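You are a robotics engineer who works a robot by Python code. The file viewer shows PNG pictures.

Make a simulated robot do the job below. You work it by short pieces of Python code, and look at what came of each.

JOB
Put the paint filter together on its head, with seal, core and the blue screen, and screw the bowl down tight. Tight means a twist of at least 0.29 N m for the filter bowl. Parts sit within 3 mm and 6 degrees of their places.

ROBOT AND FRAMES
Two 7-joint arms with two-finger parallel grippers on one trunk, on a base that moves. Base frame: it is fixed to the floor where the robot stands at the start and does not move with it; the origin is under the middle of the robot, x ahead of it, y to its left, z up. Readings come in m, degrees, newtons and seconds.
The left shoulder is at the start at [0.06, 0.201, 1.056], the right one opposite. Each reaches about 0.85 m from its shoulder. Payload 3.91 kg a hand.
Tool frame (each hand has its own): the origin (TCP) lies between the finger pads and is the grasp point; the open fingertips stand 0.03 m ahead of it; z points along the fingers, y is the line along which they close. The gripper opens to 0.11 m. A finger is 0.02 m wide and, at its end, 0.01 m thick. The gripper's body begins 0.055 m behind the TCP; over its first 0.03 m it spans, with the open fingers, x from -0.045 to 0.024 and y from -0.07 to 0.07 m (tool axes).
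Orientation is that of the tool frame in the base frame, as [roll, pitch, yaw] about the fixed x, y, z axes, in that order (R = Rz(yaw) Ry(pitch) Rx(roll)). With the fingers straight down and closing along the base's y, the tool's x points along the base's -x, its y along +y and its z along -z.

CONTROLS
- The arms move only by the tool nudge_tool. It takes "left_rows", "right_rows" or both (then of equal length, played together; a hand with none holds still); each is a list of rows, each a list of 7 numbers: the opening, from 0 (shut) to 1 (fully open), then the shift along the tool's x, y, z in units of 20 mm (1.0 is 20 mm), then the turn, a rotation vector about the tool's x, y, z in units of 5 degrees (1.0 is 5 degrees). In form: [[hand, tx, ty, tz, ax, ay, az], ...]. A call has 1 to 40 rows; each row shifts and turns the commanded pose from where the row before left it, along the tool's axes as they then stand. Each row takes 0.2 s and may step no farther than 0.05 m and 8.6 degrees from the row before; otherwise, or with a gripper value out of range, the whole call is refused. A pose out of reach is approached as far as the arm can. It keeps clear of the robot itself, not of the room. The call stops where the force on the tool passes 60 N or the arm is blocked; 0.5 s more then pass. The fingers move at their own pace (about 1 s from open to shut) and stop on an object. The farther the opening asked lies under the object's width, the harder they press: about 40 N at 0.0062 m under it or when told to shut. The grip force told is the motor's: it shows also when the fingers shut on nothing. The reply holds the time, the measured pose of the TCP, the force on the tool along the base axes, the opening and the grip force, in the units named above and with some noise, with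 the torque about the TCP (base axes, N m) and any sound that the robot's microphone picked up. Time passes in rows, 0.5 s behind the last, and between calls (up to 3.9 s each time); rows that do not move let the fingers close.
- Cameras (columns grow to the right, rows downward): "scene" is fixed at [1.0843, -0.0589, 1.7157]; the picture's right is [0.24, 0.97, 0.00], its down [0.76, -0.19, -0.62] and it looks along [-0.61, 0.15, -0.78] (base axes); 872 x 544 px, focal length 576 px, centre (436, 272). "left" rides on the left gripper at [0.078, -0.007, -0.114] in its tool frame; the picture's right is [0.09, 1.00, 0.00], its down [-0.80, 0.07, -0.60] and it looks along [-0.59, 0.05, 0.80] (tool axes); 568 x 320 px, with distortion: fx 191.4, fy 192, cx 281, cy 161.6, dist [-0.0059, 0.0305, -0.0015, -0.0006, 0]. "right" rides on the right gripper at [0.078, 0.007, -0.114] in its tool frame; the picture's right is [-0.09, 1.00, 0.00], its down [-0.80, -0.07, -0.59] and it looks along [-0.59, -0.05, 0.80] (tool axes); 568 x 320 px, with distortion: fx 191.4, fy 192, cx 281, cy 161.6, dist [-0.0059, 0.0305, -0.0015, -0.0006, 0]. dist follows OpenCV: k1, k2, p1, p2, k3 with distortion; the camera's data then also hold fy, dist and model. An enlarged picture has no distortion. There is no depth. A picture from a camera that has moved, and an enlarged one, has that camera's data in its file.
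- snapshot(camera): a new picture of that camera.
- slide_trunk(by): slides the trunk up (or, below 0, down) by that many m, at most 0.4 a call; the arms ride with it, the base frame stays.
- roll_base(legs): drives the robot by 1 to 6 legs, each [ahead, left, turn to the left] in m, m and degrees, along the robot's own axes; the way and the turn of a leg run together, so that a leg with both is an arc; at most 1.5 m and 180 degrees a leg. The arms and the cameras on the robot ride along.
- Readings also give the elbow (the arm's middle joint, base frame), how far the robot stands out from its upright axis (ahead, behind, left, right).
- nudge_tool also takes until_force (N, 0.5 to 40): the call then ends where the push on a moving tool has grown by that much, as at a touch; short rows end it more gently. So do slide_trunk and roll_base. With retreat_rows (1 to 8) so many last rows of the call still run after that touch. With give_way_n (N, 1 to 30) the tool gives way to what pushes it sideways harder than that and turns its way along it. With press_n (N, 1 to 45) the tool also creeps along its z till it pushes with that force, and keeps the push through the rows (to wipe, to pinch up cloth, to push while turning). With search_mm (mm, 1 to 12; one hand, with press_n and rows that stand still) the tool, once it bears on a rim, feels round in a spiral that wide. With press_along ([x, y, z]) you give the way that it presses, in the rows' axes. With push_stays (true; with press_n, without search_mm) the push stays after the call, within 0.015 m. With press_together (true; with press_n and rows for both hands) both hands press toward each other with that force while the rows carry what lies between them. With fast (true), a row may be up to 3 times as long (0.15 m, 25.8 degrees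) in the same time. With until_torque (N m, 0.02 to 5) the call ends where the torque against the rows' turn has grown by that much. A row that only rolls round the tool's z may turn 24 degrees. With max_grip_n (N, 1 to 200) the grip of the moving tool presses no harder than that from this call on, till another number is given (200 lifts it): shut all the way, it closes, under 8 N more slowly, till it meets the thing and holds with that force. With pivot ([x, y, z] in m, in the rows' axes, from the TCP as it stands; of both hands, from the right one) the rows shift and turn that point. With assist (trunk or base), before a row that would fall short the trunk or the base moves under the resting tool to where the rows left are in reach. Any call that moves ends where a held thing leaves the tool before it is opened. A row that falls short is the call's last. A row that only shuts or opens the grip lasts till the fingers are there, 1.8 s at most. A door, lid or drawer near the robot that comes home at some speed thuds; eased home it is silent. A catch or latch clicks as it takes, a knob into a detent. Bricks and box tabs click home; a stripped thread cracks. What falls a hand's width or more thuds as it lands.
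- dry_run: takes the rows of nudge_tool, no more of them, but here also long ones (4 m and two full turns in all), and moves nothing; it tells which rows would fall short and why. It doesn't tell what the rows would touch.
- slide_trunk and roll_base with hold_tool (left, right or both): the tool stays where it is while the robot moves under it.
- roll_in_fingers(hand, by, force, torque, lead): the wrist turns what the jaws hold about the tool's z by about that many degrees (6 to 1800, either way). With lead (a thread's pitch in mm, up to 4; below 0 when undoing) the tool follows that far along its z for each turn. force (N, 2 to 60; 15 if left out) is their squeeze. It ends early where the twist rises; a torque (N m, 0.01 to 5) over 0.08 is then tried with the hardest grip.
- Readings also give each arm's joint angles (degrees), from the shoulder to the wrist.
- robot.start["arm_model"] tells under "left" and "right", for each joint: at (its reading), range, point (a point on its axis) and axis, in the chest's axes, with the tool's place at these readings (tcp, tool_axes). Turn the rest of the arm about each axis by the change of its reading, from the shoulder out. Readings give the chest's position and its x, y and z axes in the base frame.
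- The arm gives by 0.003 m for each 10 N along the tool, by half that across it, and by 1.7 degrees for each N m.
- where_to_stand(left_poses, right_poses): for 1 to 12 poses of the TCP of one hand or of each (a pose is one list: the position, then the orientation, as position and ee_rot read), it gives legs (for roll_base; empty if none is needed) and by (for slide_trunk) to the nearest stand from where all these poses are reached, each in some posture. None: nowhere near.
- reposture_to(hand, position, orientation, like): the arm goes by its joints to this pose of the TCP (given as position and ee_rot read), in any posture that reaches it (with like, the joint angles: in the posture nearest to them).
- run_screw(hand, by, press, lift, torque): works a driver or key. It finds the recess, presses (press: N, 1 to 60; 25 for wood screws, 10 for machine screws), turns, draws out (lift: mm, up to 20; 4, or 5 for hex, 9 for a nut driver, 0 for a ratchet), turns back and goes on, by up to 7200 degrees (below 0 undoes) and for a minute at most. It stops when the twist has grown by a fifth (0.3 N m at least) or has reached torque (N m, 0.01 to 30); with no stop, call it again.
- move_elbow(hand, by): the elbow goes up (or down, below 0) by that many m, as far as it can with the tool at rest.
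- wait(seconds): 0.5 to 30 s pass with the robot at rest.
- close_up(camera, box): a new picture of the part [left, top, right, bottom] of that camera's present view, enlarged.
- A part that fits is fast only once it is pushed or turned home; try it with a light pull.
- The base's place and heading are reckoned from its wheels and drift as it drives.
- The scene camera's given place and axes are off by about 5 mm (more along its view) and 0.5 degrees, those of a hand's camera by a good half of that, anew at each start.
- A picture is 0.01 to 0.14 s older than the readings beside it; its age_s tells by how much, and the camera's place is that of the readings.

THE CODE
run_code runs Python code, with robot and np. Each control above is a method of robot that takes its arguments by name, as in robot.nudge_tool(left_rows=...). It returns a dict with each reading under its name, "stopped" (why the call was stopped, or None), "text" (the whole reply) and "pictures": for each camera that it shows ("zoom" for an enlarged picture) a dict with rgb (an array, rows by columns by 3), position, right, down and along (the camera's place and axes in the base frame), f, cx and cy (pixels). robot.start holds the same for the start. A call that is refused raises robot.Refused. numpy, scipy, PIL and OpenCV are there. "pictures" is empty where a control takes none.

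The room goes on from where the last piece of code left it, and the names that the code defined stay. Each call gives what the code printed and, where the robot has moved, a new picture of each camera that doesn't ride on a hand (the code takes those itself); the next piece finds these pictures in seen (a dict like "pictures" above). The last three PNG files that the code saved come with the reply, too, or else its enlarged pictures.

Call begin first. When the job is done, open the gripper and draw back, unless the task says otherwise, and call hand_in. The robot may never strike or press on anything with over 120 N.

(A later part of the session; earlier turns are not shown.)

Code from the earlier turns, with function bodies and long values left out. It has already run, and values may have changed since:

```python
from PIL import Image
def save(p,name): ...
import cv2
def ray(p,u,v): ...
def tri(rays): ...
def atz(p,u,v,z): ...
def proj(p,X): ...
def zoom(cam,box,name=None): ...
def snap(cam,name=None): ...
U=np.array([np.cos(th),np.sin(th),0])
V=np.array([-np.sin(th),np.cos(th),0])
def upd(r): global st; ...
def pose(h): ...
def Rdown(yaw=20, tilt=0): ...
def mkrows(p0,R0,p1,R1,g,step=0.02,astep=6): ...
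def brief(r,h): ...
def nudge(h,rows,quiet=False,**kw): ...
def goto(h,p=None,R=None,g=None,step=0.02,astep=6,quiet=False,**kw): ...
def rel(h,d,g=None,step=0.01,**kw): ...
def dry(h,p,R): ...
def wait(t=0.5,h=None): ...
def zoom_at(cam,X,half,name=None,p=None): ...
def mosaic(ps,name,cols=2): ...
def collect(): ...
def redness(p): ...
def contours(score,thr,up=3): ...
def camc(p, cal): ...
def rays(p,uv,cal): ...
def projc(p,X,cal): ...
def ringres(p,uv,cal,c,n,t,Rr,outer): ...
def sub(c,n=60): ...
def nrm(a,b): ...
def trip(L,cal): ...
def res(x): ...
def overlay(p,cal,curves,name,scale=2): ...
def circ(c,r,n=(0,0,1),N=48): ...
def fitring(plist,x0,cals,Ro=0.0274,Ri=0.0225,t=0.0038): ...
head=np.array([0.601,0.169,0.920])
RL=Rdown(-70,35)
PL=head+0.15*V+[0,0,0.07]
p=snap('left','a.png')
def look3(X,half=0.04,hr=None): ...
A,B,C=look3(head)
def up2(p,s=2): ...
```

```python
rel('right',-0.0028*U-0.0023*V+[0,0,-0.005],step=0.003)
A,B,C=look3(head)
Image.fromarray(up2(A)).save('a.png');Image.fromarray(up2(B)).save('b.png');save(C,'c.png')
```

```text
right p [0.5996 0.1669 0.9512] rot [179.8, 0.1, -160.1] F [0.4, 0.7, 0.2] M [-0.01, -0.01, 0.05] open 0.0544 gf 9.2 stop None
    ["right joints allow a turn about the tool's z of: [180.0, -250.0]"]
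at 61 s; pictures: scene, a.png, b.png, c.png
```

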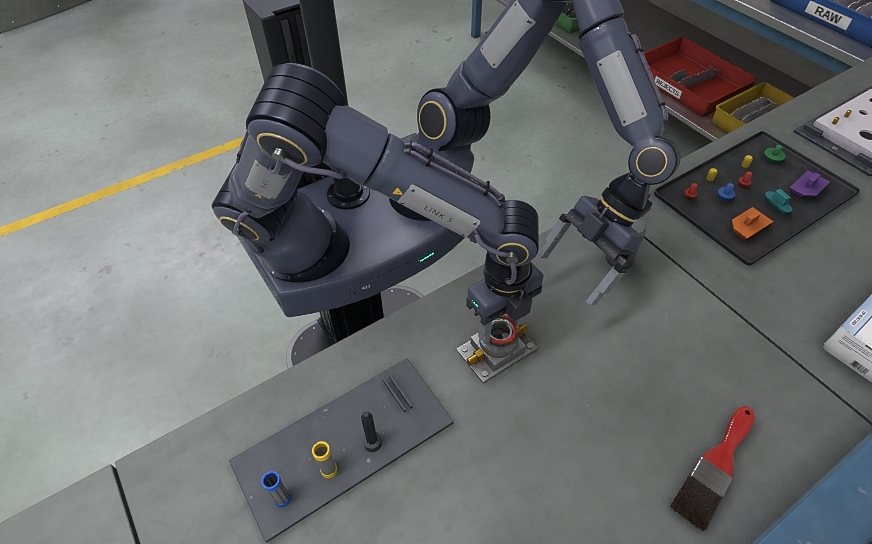

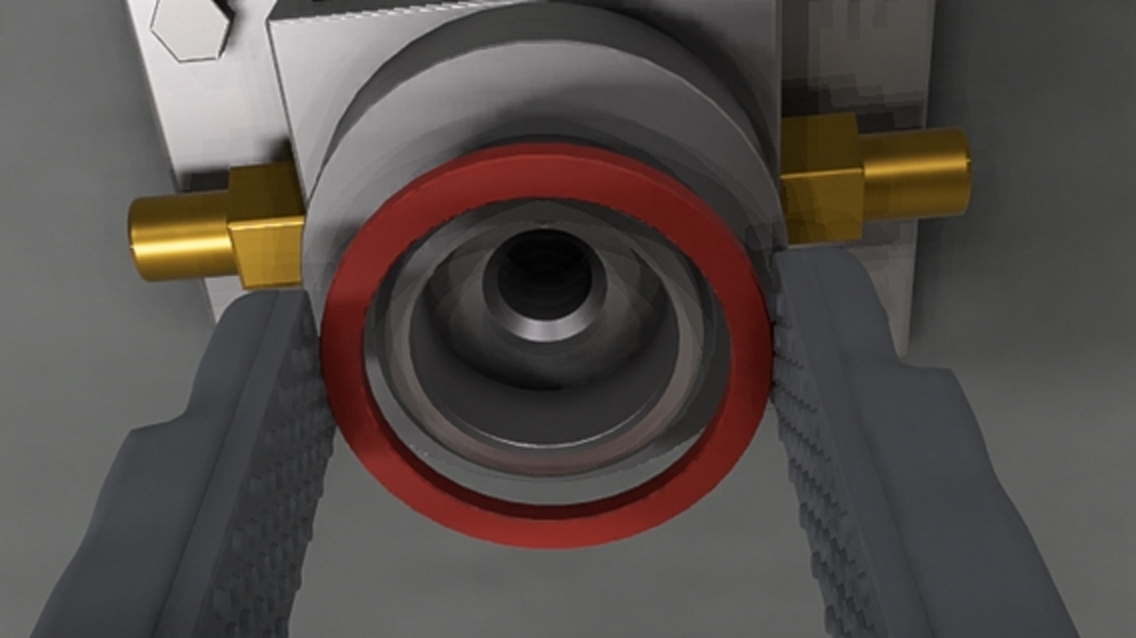

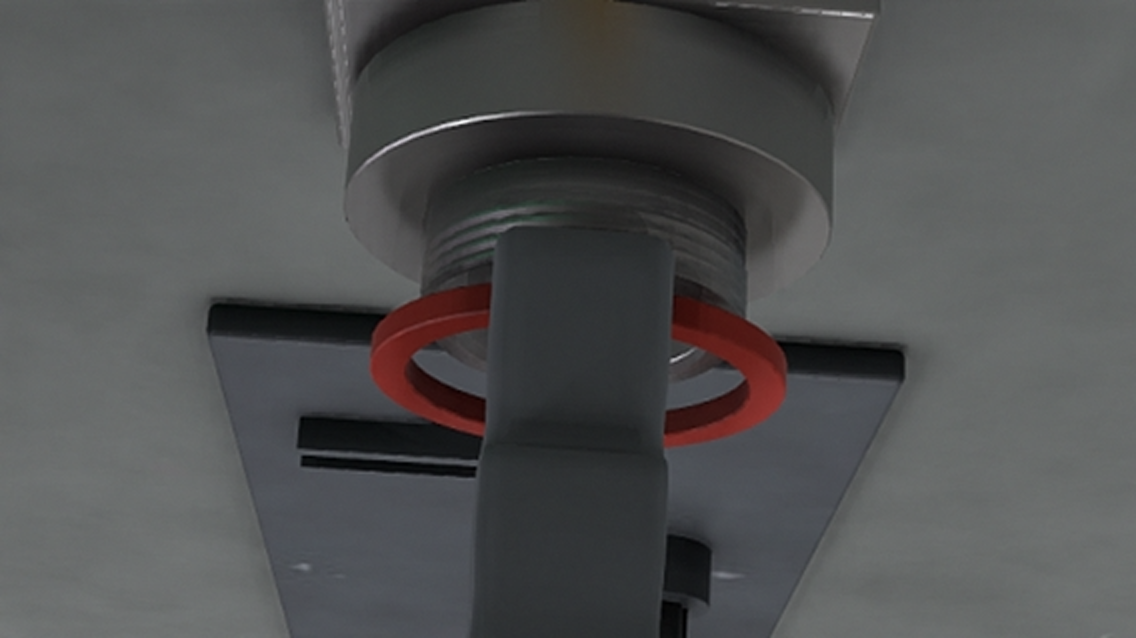

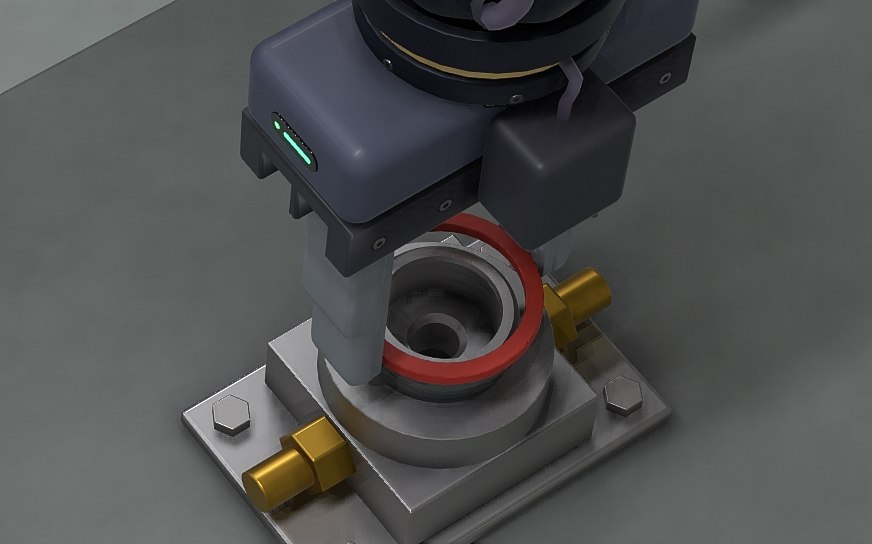

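```python
rel('right',0.0003*U-0.0002*V+[0,0,-0.012],step=0.001,until_force=2.5)
A,B,C=look3(head)
Image.fromarray(up2(A)).save('a.png');Image.fromarray(up2(B)).save('b.png')
```

```text
right p [0.5997 0.1669 0.9395] rot [179.8, 0.1, -160.1] F [-0.1, 0.0, -0.9] M [-0.02, 0.03, 0.01] open 0.0544 gf 8.9 stop None
    ["right joints allow a turn about the tool's z of: [180.0, -250.0]"]
at 64 s; pictures: scene, a.png, b.png
```

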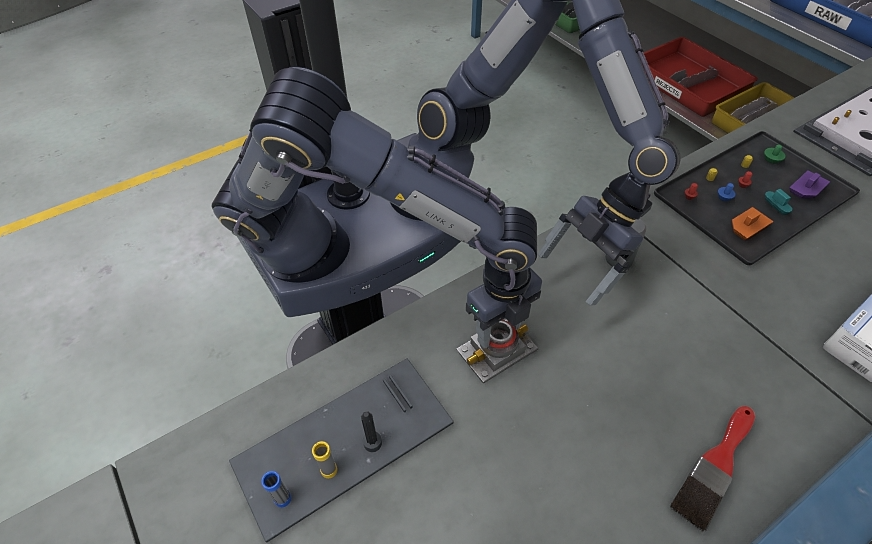

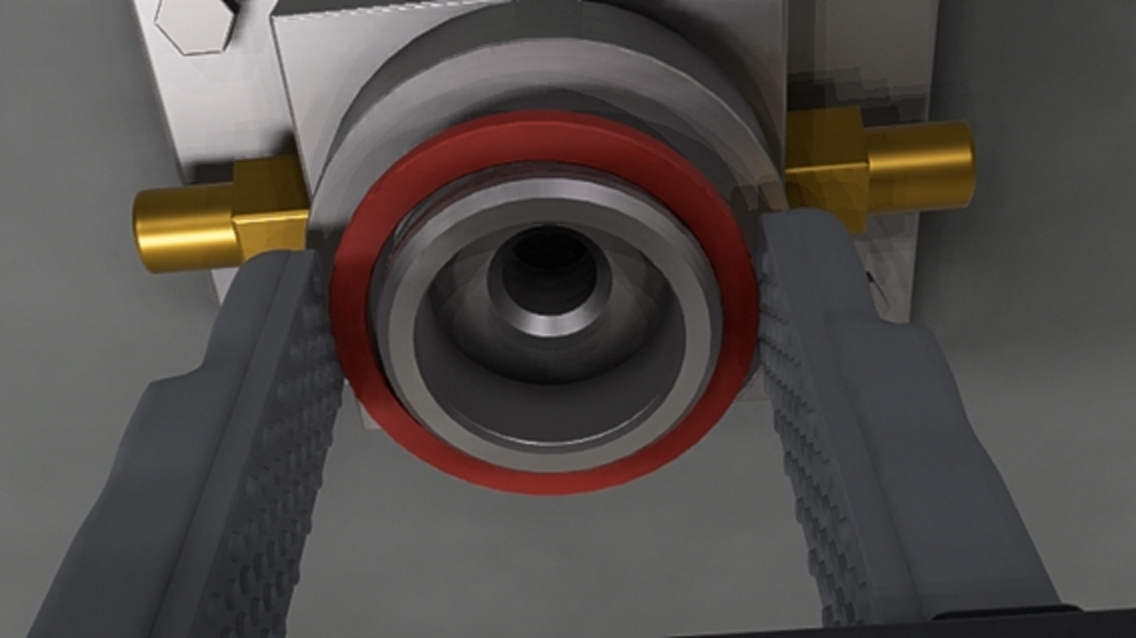

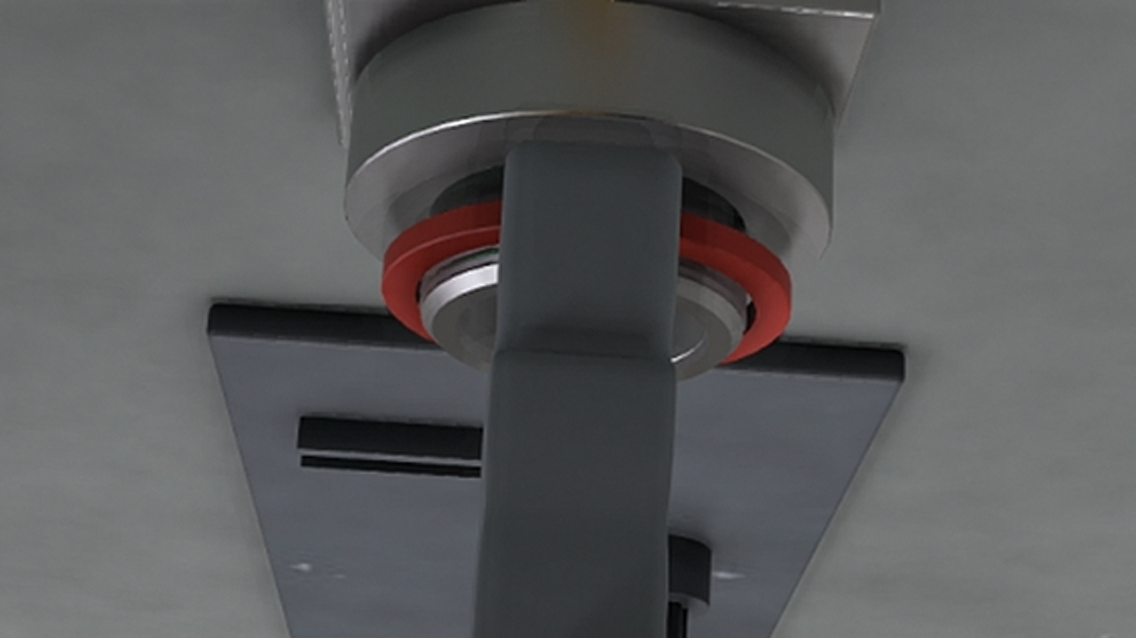

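```python
r=rel('right',0.0003*V+[0,0,-0.011],step=0.001,until_force=2.5)
A,B,C=look3(head)
print(pose('right')[0])
Image.fromarray(up2(A)).save('a.png');Image.fromarray(up2(B)).save('b.png')
```

```text
right p [0.6005 0.1668 0.9344] rot [179.8, 0.1, -160.1] F [0.6, 0.0, -0.4] M [0.0, 0.0, -0.01] open 0.0544 gf 9.4 stop stopped in row 8 (right hand): the force on the tool changed by as much as was asked; the commanded pose now lies on the row's line, as far along as the tool got
    ["right joints allow a turn about the tool's z of: [180.0, -250.0]", "stopped in row 8 (right hand): the force on the tool changed by as much as was asked; the commanded pose now lies on the row's line, as far along as the tool got"]
[0.6006 0.1668 0.9345]
at 67 s; pictures: scene, a.png, b.png
```

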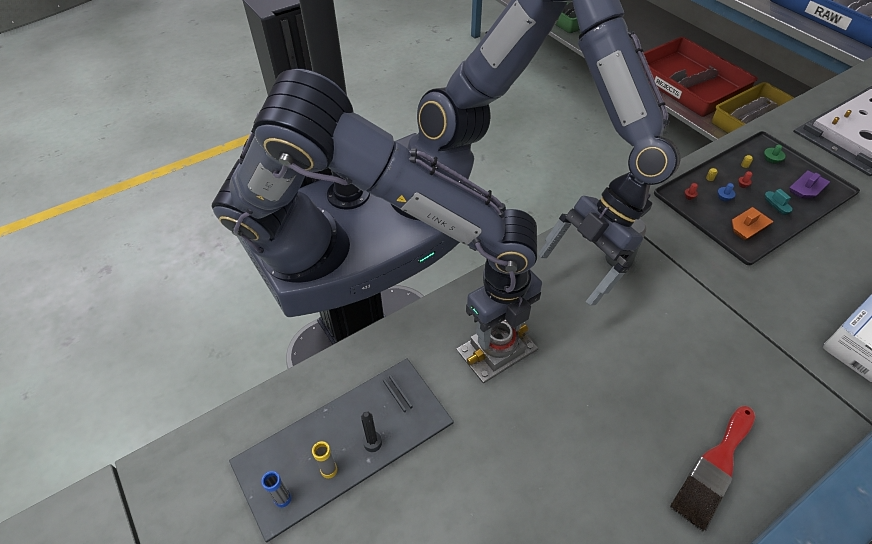

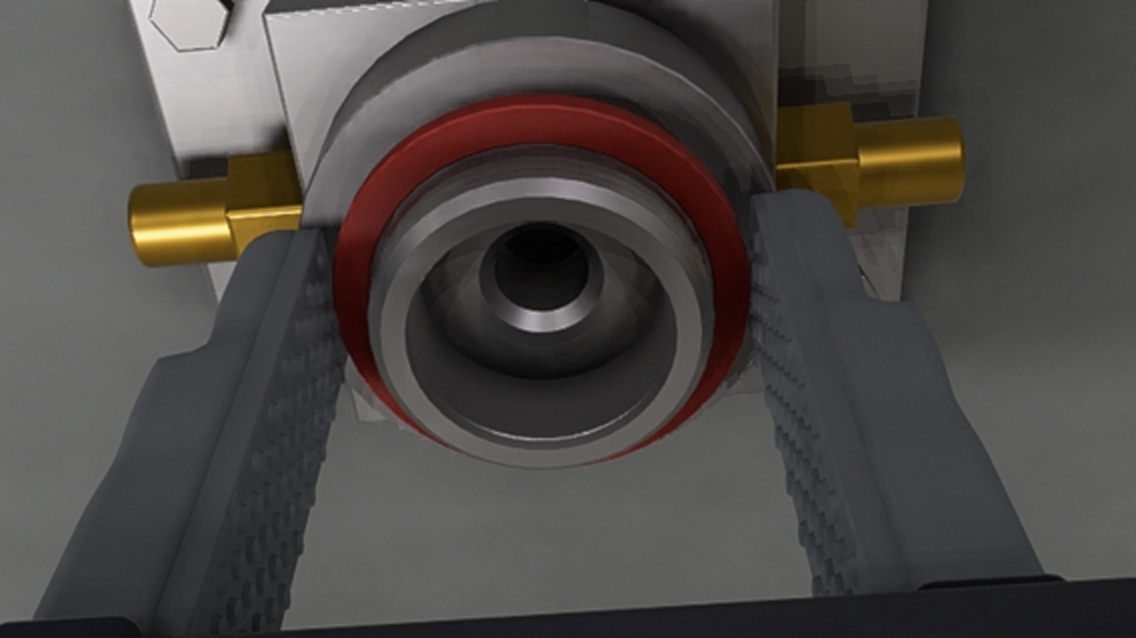

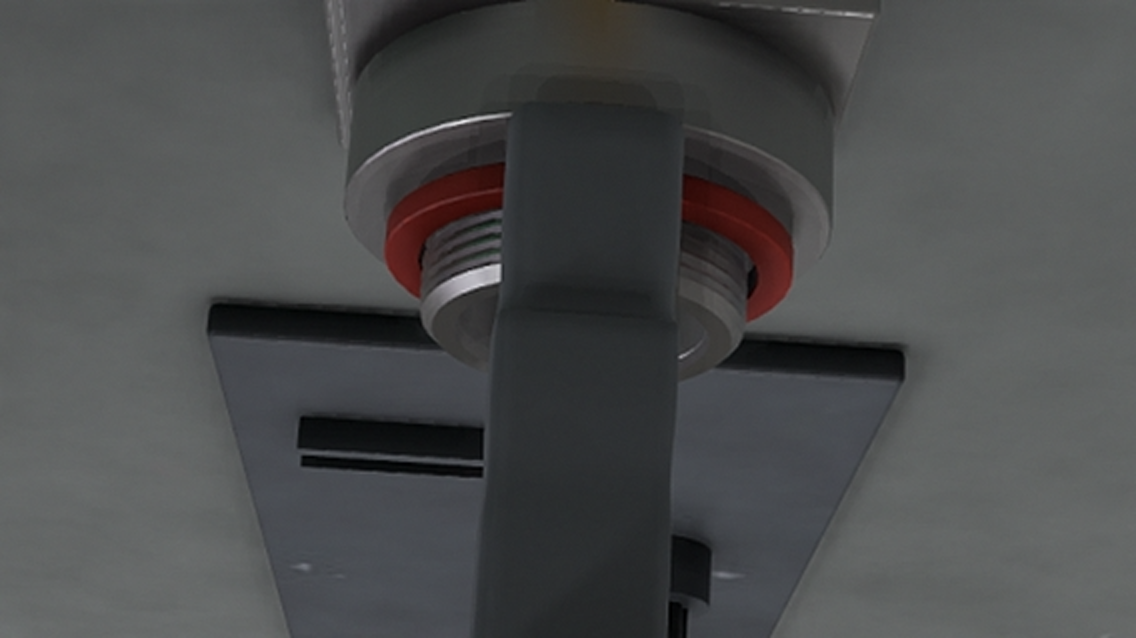

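```python
rel('right',-0.0003*U+[0,0,0.0003],quiet=True)
HX=pose('right')[0].copy()
nudge('right',[[0.62,0,0,0,0,0,0]]*4)
rel('right',[0,0,0.05],step=0.01)
A,B,C=look3(head)
SEALV=(A,B,C)
Image.fromarray(up2(A)).save('a.png');Image.fromarray(up2(B)).save('b.png');save(C,'c.png')
```

```text
right p [0.6002 0.1664 0.9346] rot [179.9, 0.1, -160.1] F [0.3, 0.3, 0.3] M [-0.01, 0.04, 0.03] open 0.0686 gf 0.1 stop None
    ["right joints allow a turn about the tool's z of: [180.0, -250.0]"]
right p [0.5987 0.1662 0.9836] rot [179.9, 0.1, -160.1] F [-0.2, -0.6, -0.2] M [0.02, 0.01, -0.01] open 0.0686 gf 0.1 stop None
    ["right joints allow a turn about the tool's z of: [180.0, -250.0]"]
at 71 s; pictures: scene, a.png, b.png, c.png
```

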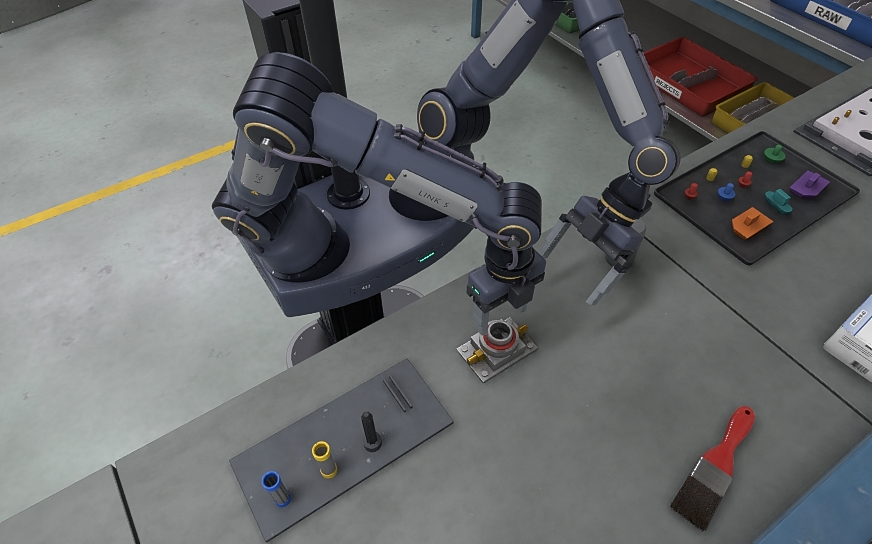

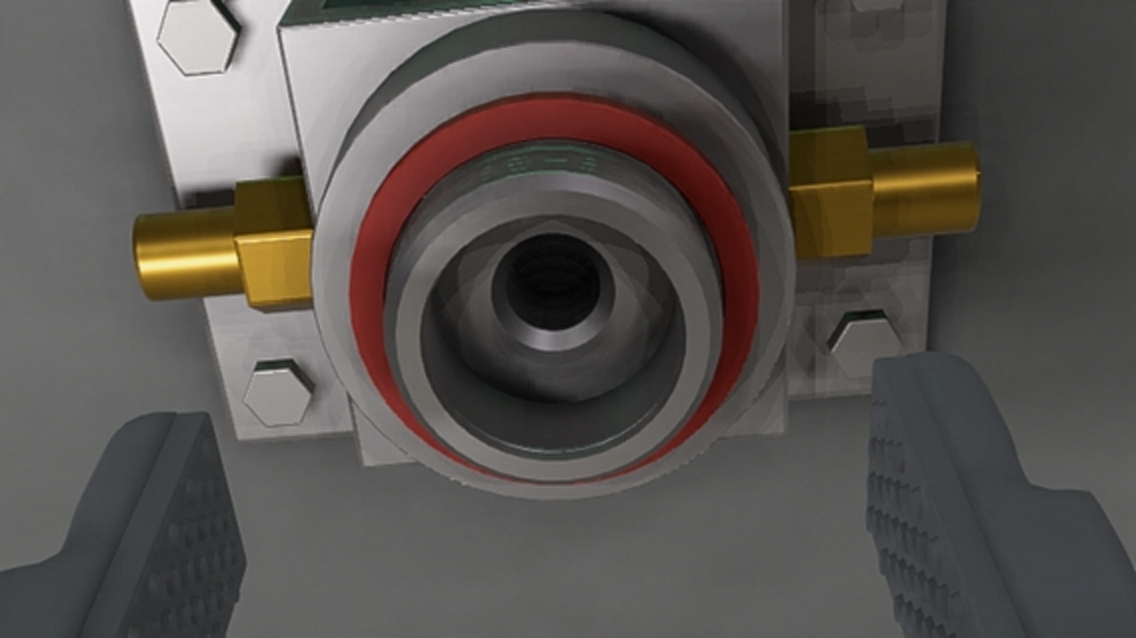

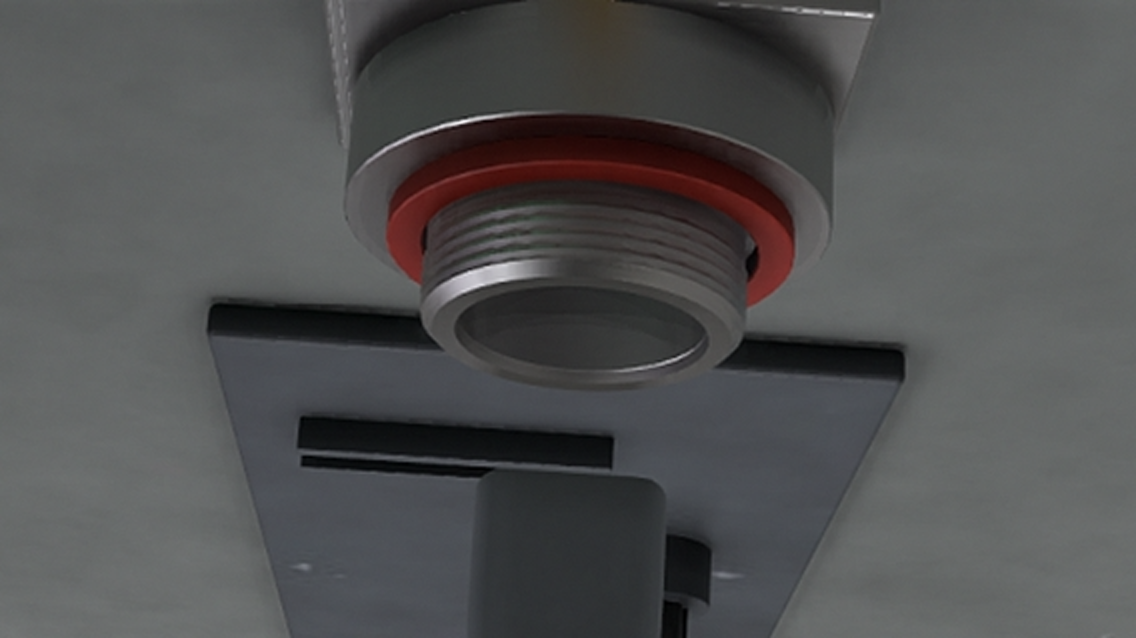

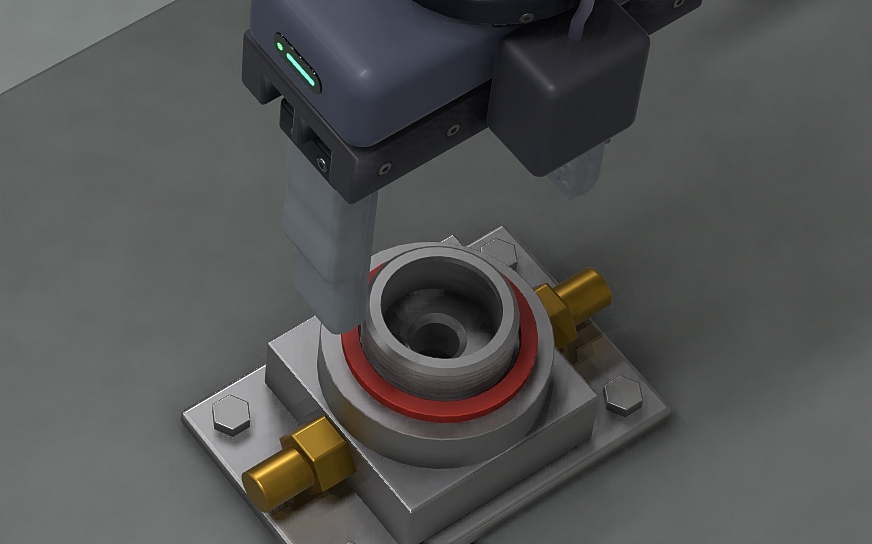

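```python
goto('right',[0.599,0.166,1.04],Rdown(20),g=0.4,quiet=True)
ct=np.array([0.7195,-0.0705,0.970])
goto('right',ct+[0,0,0.07],Rdown(20),quiet=True)
goto('right',ct+[0,0,0.04],Rdown(20),step=0.01,until_force=3)
wait(0.5)
A=zoom_at('right',ct-[0,0,0.04],0.045);B=zoom_at('left',ct-[0,0,0.03],0.05);C=zoom_at('scene',ct-[0,0,0.03],0.05)
Image.fromarray(up2(A)).save('a.png');Image.fromarray(up2(B)).save('b.png');save(C,'c.png')
```

```text
right p [ 0.7201 -0.0711  1.0103] rot [-179.5, 0.0, -160.2] F [0.4, 0.0, 0.0] M [0.01, -0.05, -0.03] open 0.0443 gf 0.0 stop None
    ["right joints allow a turn about the tool's z of: [230.0, -200.0]"]
at 79 s; pictures: scene, a.png, b.png, c.png
```

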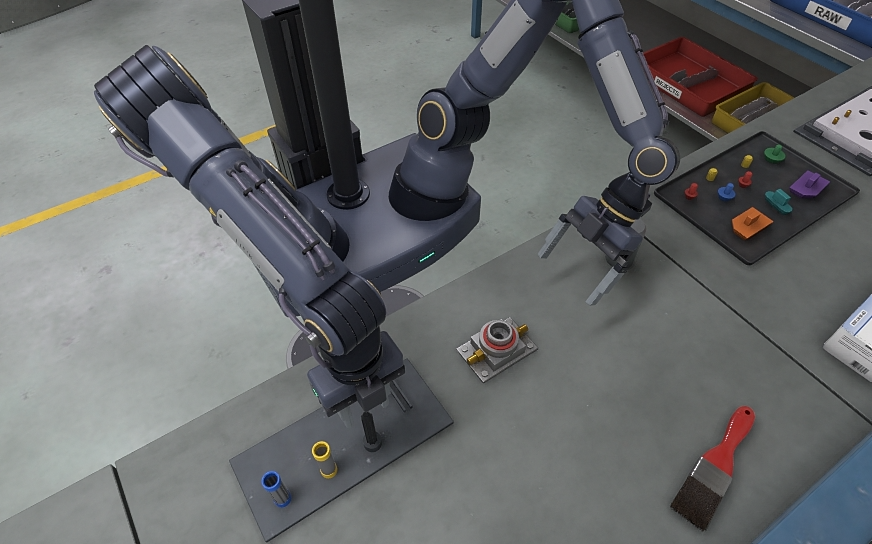

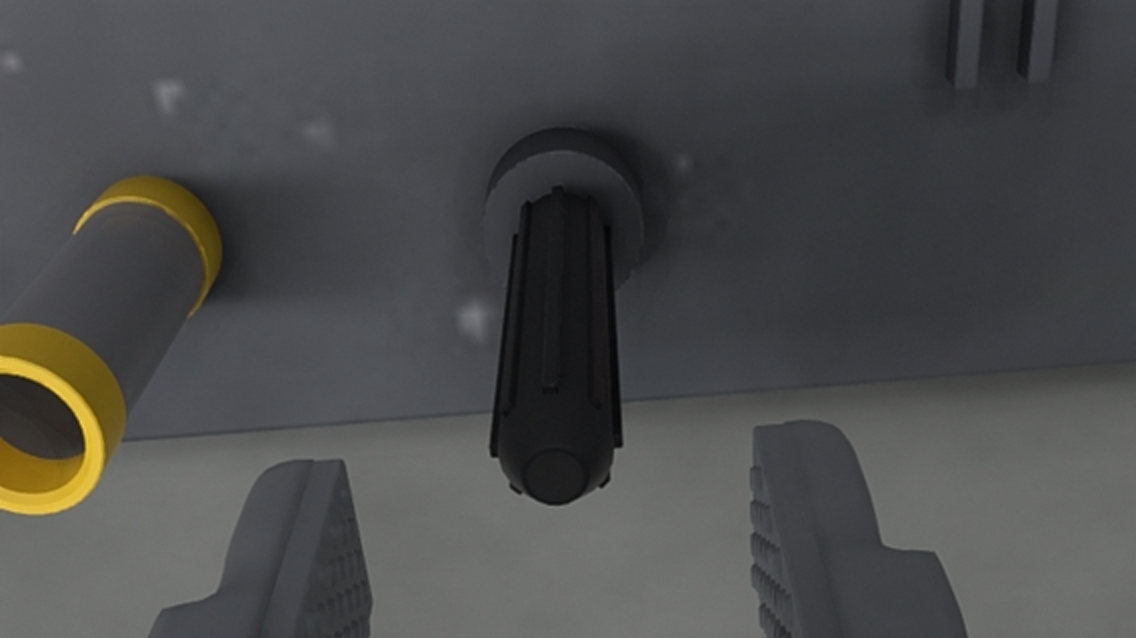

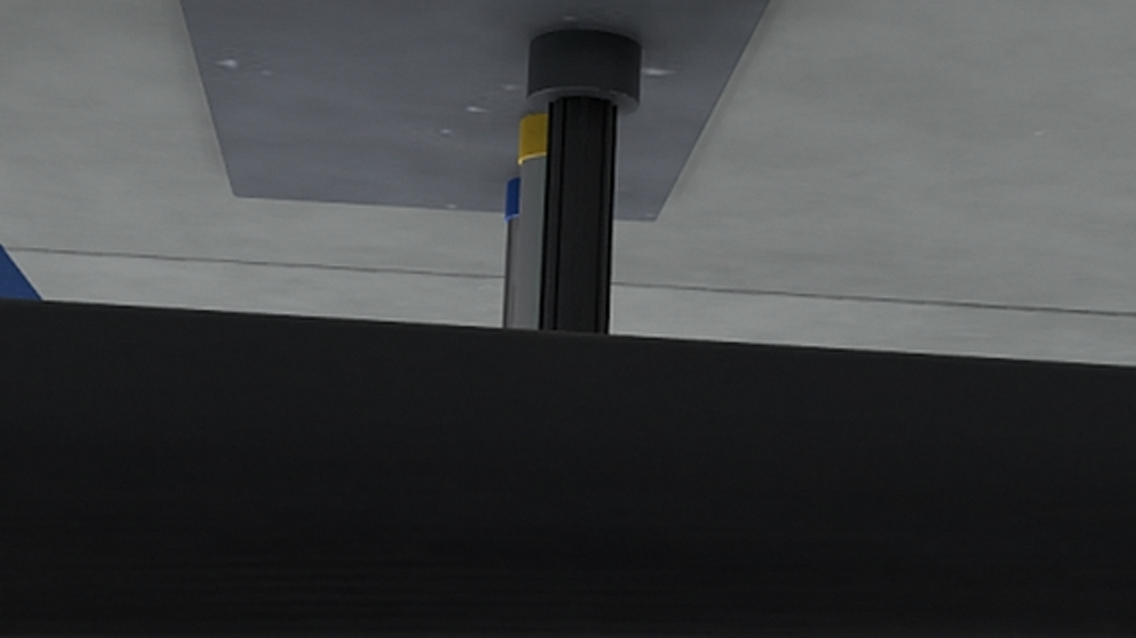

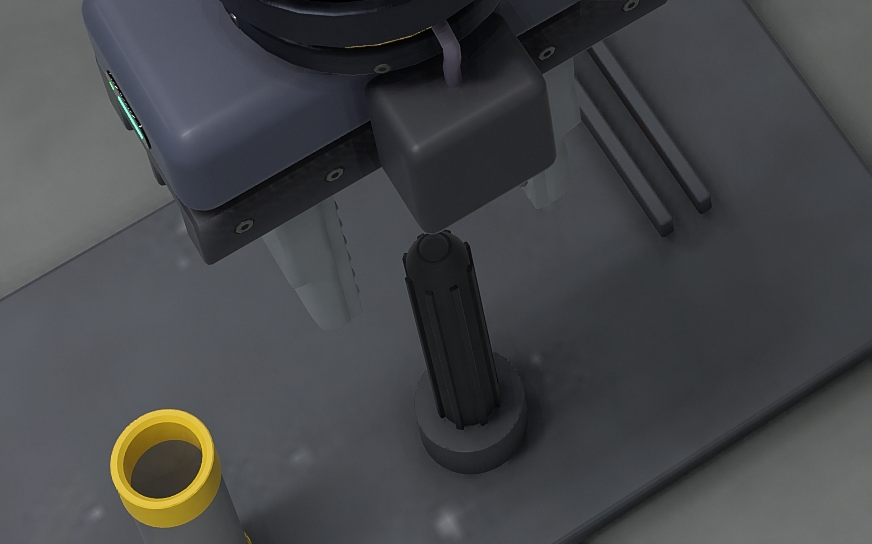

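```python
RL=Rdown(-70,48);PL=head+0.15*V+[0,0,0.10]
goto('left',PL,RL,until_force=8,quiet=True)
goto('right',[0.7198,-0.0708,0.958],Rdown(20),step=0.01,until_force=3)
wait(0.5)
A=zoom_at('right',ct-[0,0,0.04],0.045);B=zoom_at('left',ct-[0,0,0.04],0.05);C=zoom_at('scene',ct-[0,0,0.03],0.05)
Image.fromarray(up2(A)).save('a.png');Image.fromarray(up2(B)).save('b.png')
```

```text
right p [ 0.719  -0.0718  0.9585] rot [180.0, 0.1, -159.6] F [-0.2, -0.3, 0.0] M [0.0, -0.01, -0.04] open 0.0443 gf 0.0 stop None
    ["right joints allow a turn about the tool's z of: [220.0, -210.0]"]
at 84 s; pictures: scene, a.png, b.png
```

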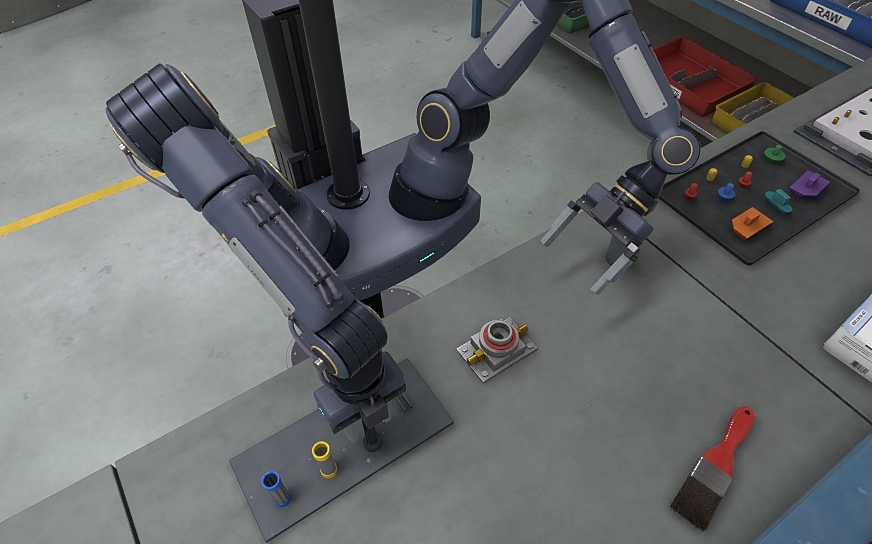

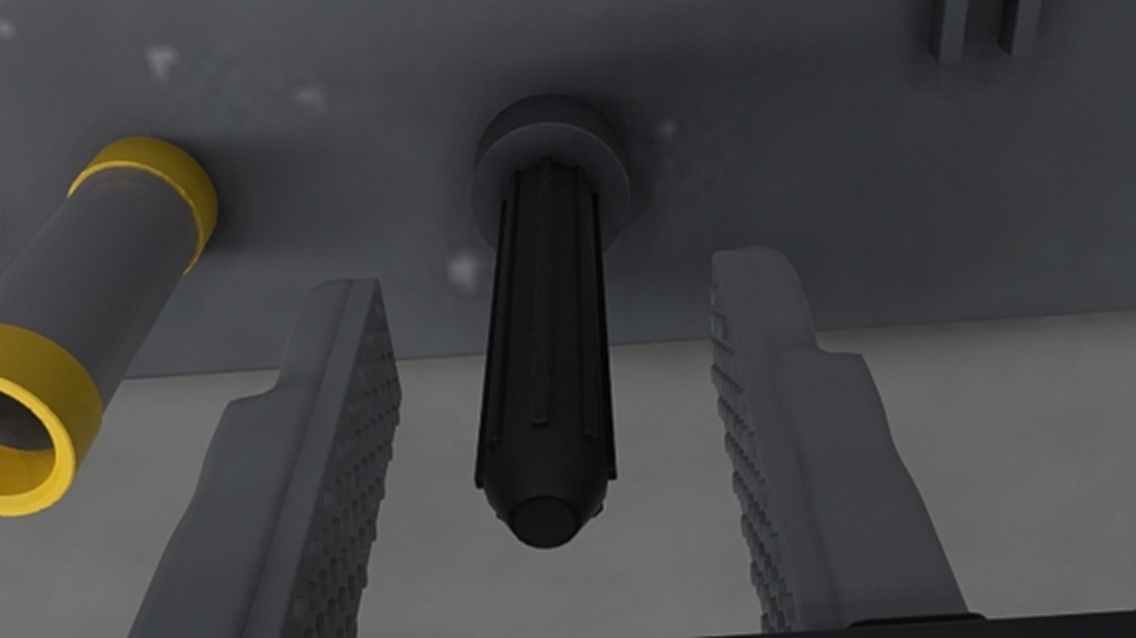

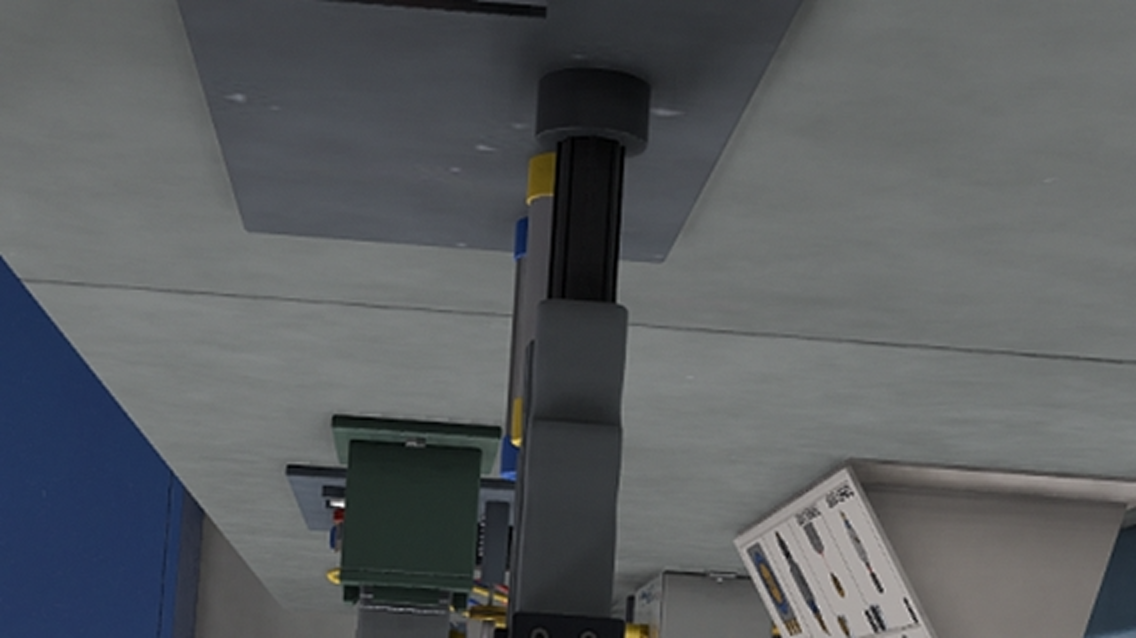

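```python
rel('right',0.0012*U-0.0002*V,quiet=True)
nudge('right',[[0.0,0,0,0,0,0,0]]*6,max_grip_n=15)
wait(0.5,'right')
CORE_GRASP=pose('right')[0].copy()
rel('right',[0,0,0.03],step=0.003,until_force=8)
wait(0.5,'right')
A=zoom_at('right',ct-[0,0,0.04],0.045);B=zoom_at('left',ct-[0,0,0.04],0.05);C=zoom_at('scene',ct-[0,0,0.05],0.05)
Image.fromarray(up2(A)).save('a.png');Image.fromarray(up2(B)).save('b.png');save(C,'c.png')
```

```text
right p [ 0.7195 -0.0717  0.9582] rot [179.7, 0.1, -159.6] F [-0.2, 0.2, -0.2] M [0.01, -0.01, -0.01] open 0.0165 gf 12.0 stop None
    ["right joints allow a turn about the tool's z of: [220.0, -210.0]"]
right p [ 0.7203 -0.0722  0.9586] rot [179.8, 0.1, -159.6] F [-0.5, 0.1, -0.5] M [0.0, 0.03, -0.03] open 0.0165 gf 12.5 stop None
right p [ 0.7193 -0.0716  0.9889] rot [179.9, 0.3, -159.5] F [0.1, -0.9, 0.1] M [0.0, 0.02, 0.02] open 0.0165 gf 12.3 stop None
    ["right joints allow a turn about the tool's z of: [220.0, -200.0]"]
right p [ 0.7192 -0.0721  0.9885] rot [179.9, 0.2, -159.5] F [-0.2, 0.0, -0.9] M [0.03, -0.03, -0.03] open 0.0165 gf 12.3 stop None
at 92 s; pictures: scene, a.png, b.png, c.png
```

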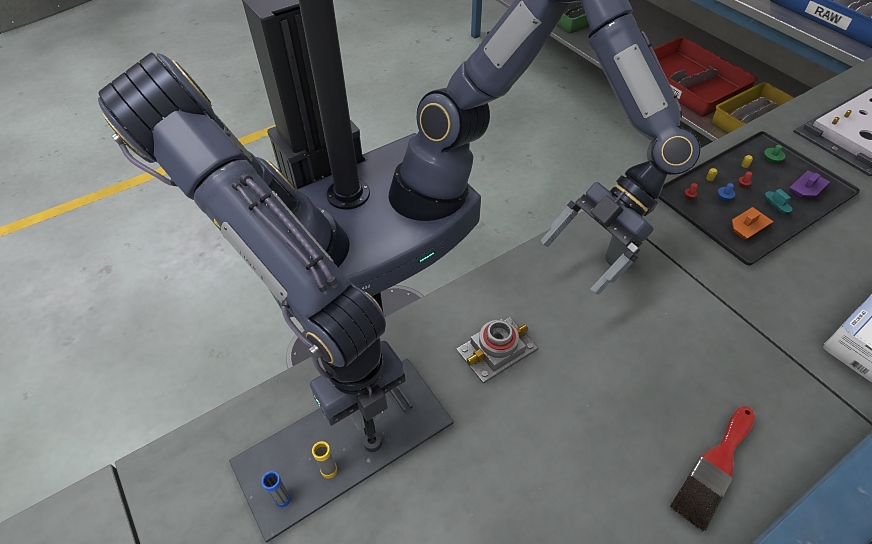

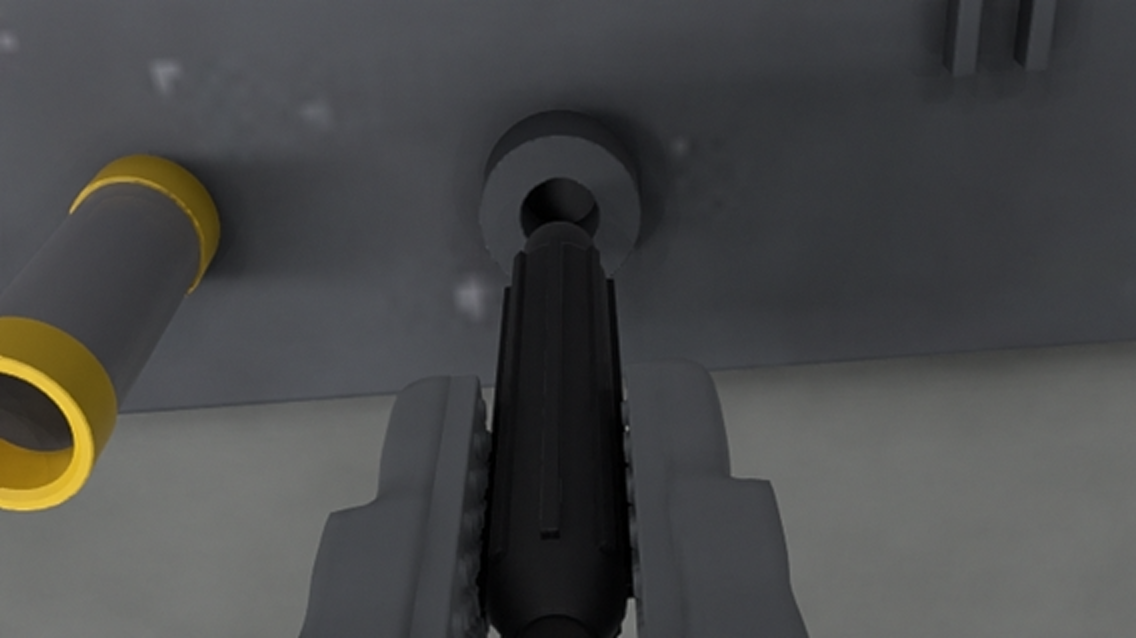

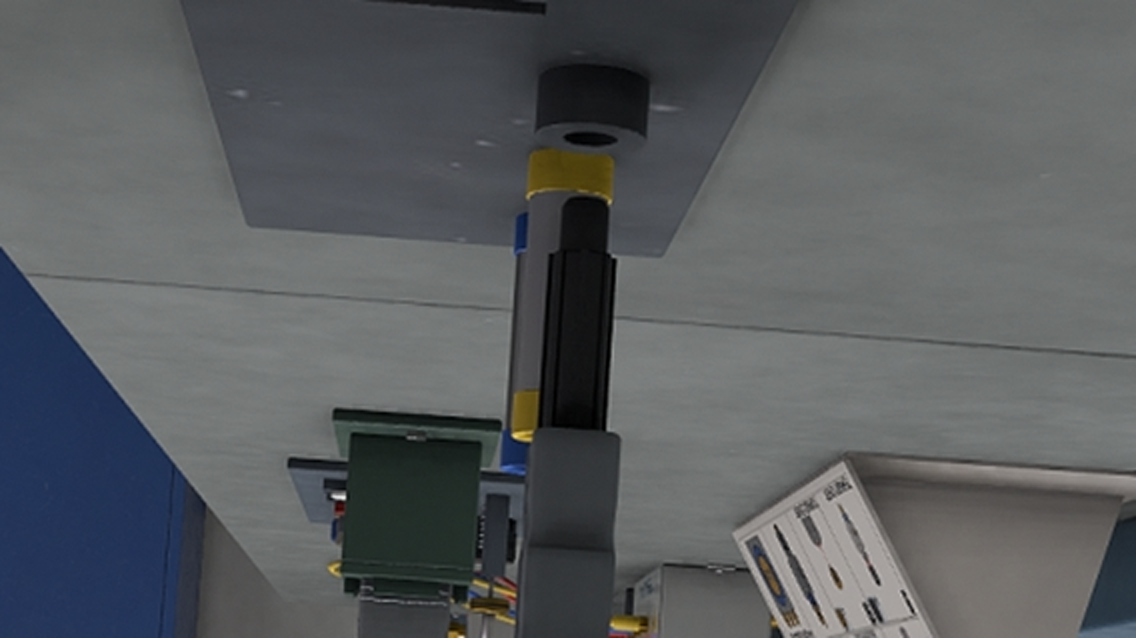

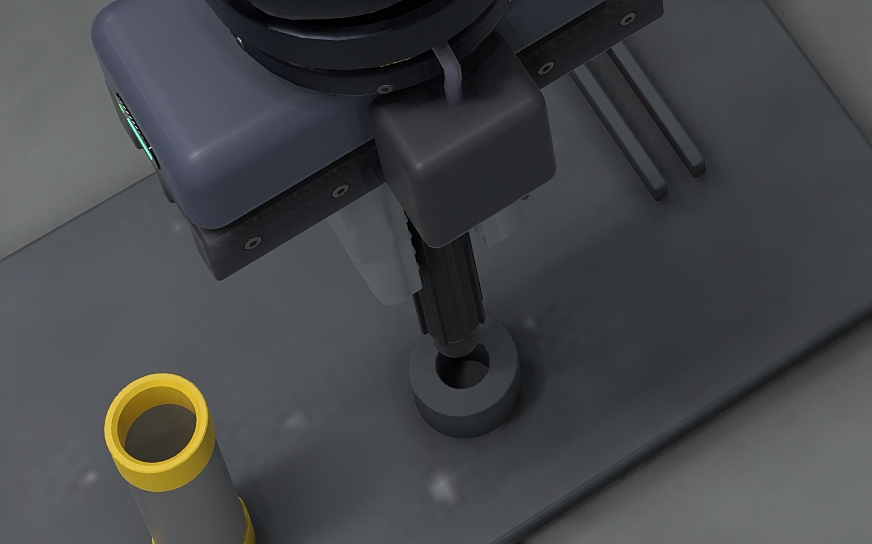

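```python
goto('right',[0.7195,-0.0717,1.05],Rdown(20),quiet=True)
HXY=np.array([0.5995,0.1665])
goto('right',np.r_[HXY,1.05],Rdown(20),quiet=True)
goto('right',np.r_[HXY,1.013],Rdown(20),step=0.005,until_force=3)
A,B,C=look3(head+[0,0,0.01],0.045)
Image.fromarray(up2(A)).save('a.png');Image.fromarray(up2(B)).save('b.png');save(C,'c.png')
```

```text
right p [0.6002 0.1687 1.0128] rot [-179.4, 0.1, -160.2] F [-0.1, -0.2, 0.2] M [0.04, -0.02, 0.01] open 0.0165 gf 11.6 stop None
    ["right joints allow a turn about the tool's z of: [180.0, -250.0]"]
at 99 s; pictures: scene, a.png, b.png, c.png
```

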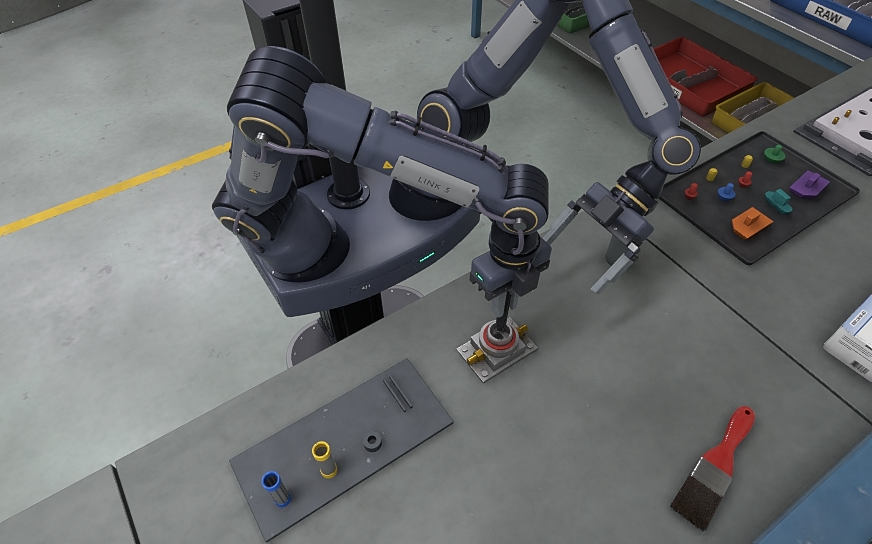

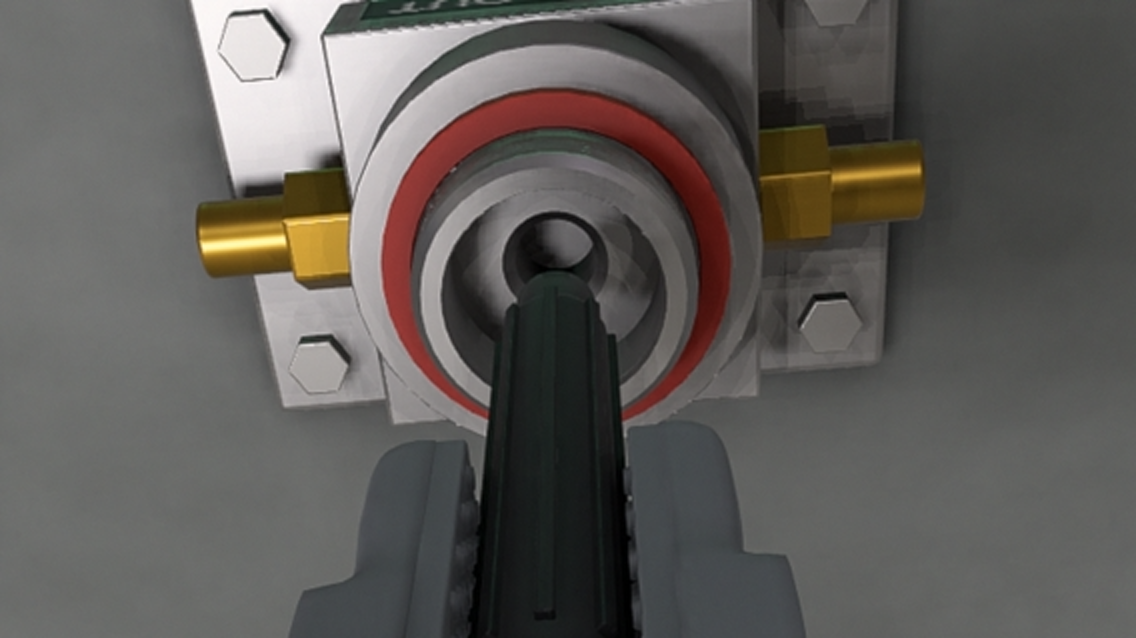

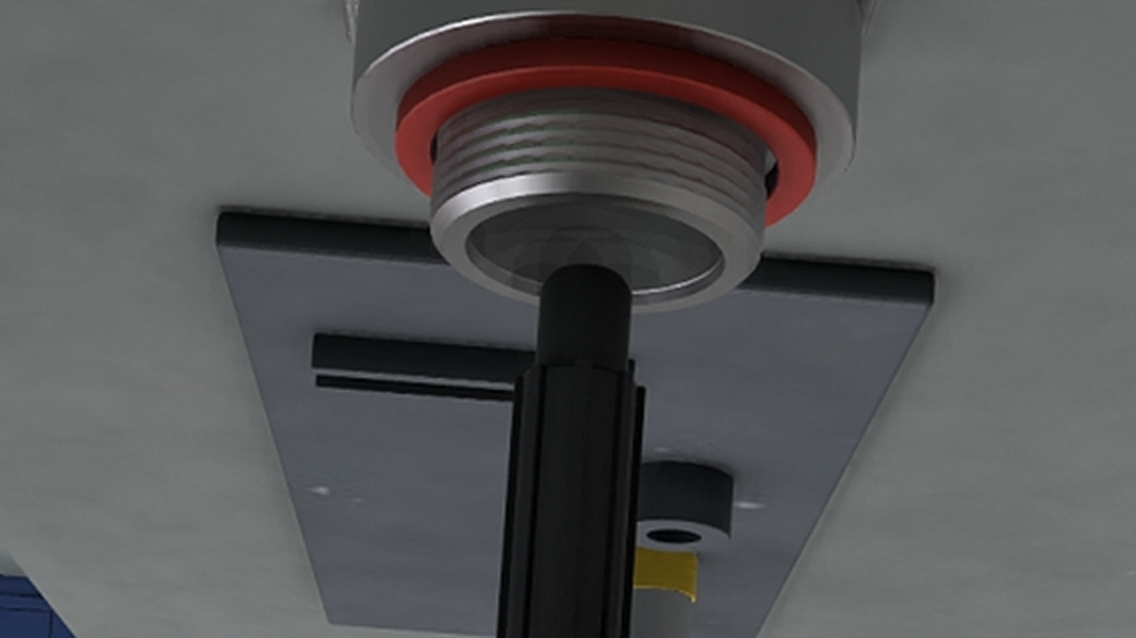

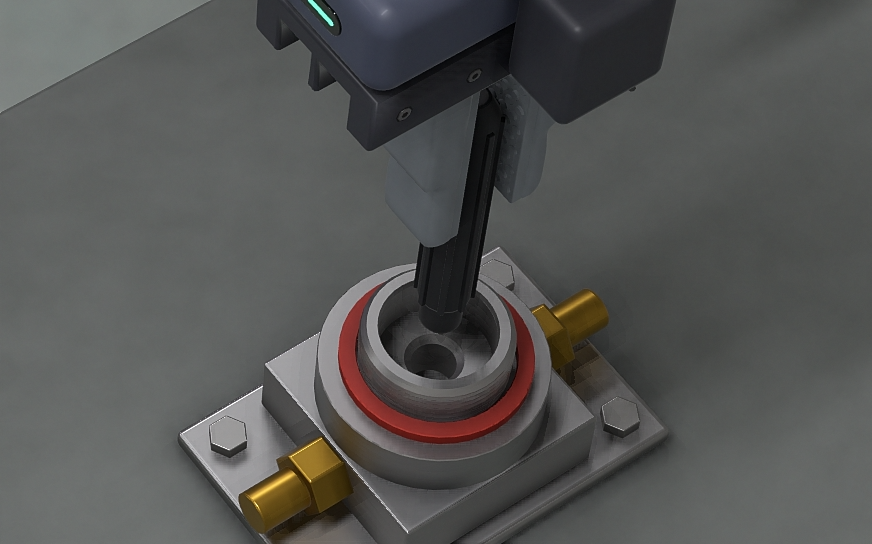

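```python
rel('right',0.0011*U-0.0003*V+[0,0,-0.013],step=0.002,until_force=2.5)
A,B,C=look3(head+[0,0,0.01],0.045)
Image.fromarray(up2(A)).save('a.png');Image.fromarray(up2(B)).save('b.png');save(C,'c.png')
```

```text
right p [0.6015 0.1698 0.9992] rot [-179.8, 0.0, -160.0] F [0.6, 0.0, -0.9] M [-0.02, 0.01, 0.02] open 0.0165 gf 12.1 stop None
    ["right joints allow a turn about the tool's z of: [180.0, -250.0]"]
at 102 s; pictures: scene, a.png, b.png, c.png
```

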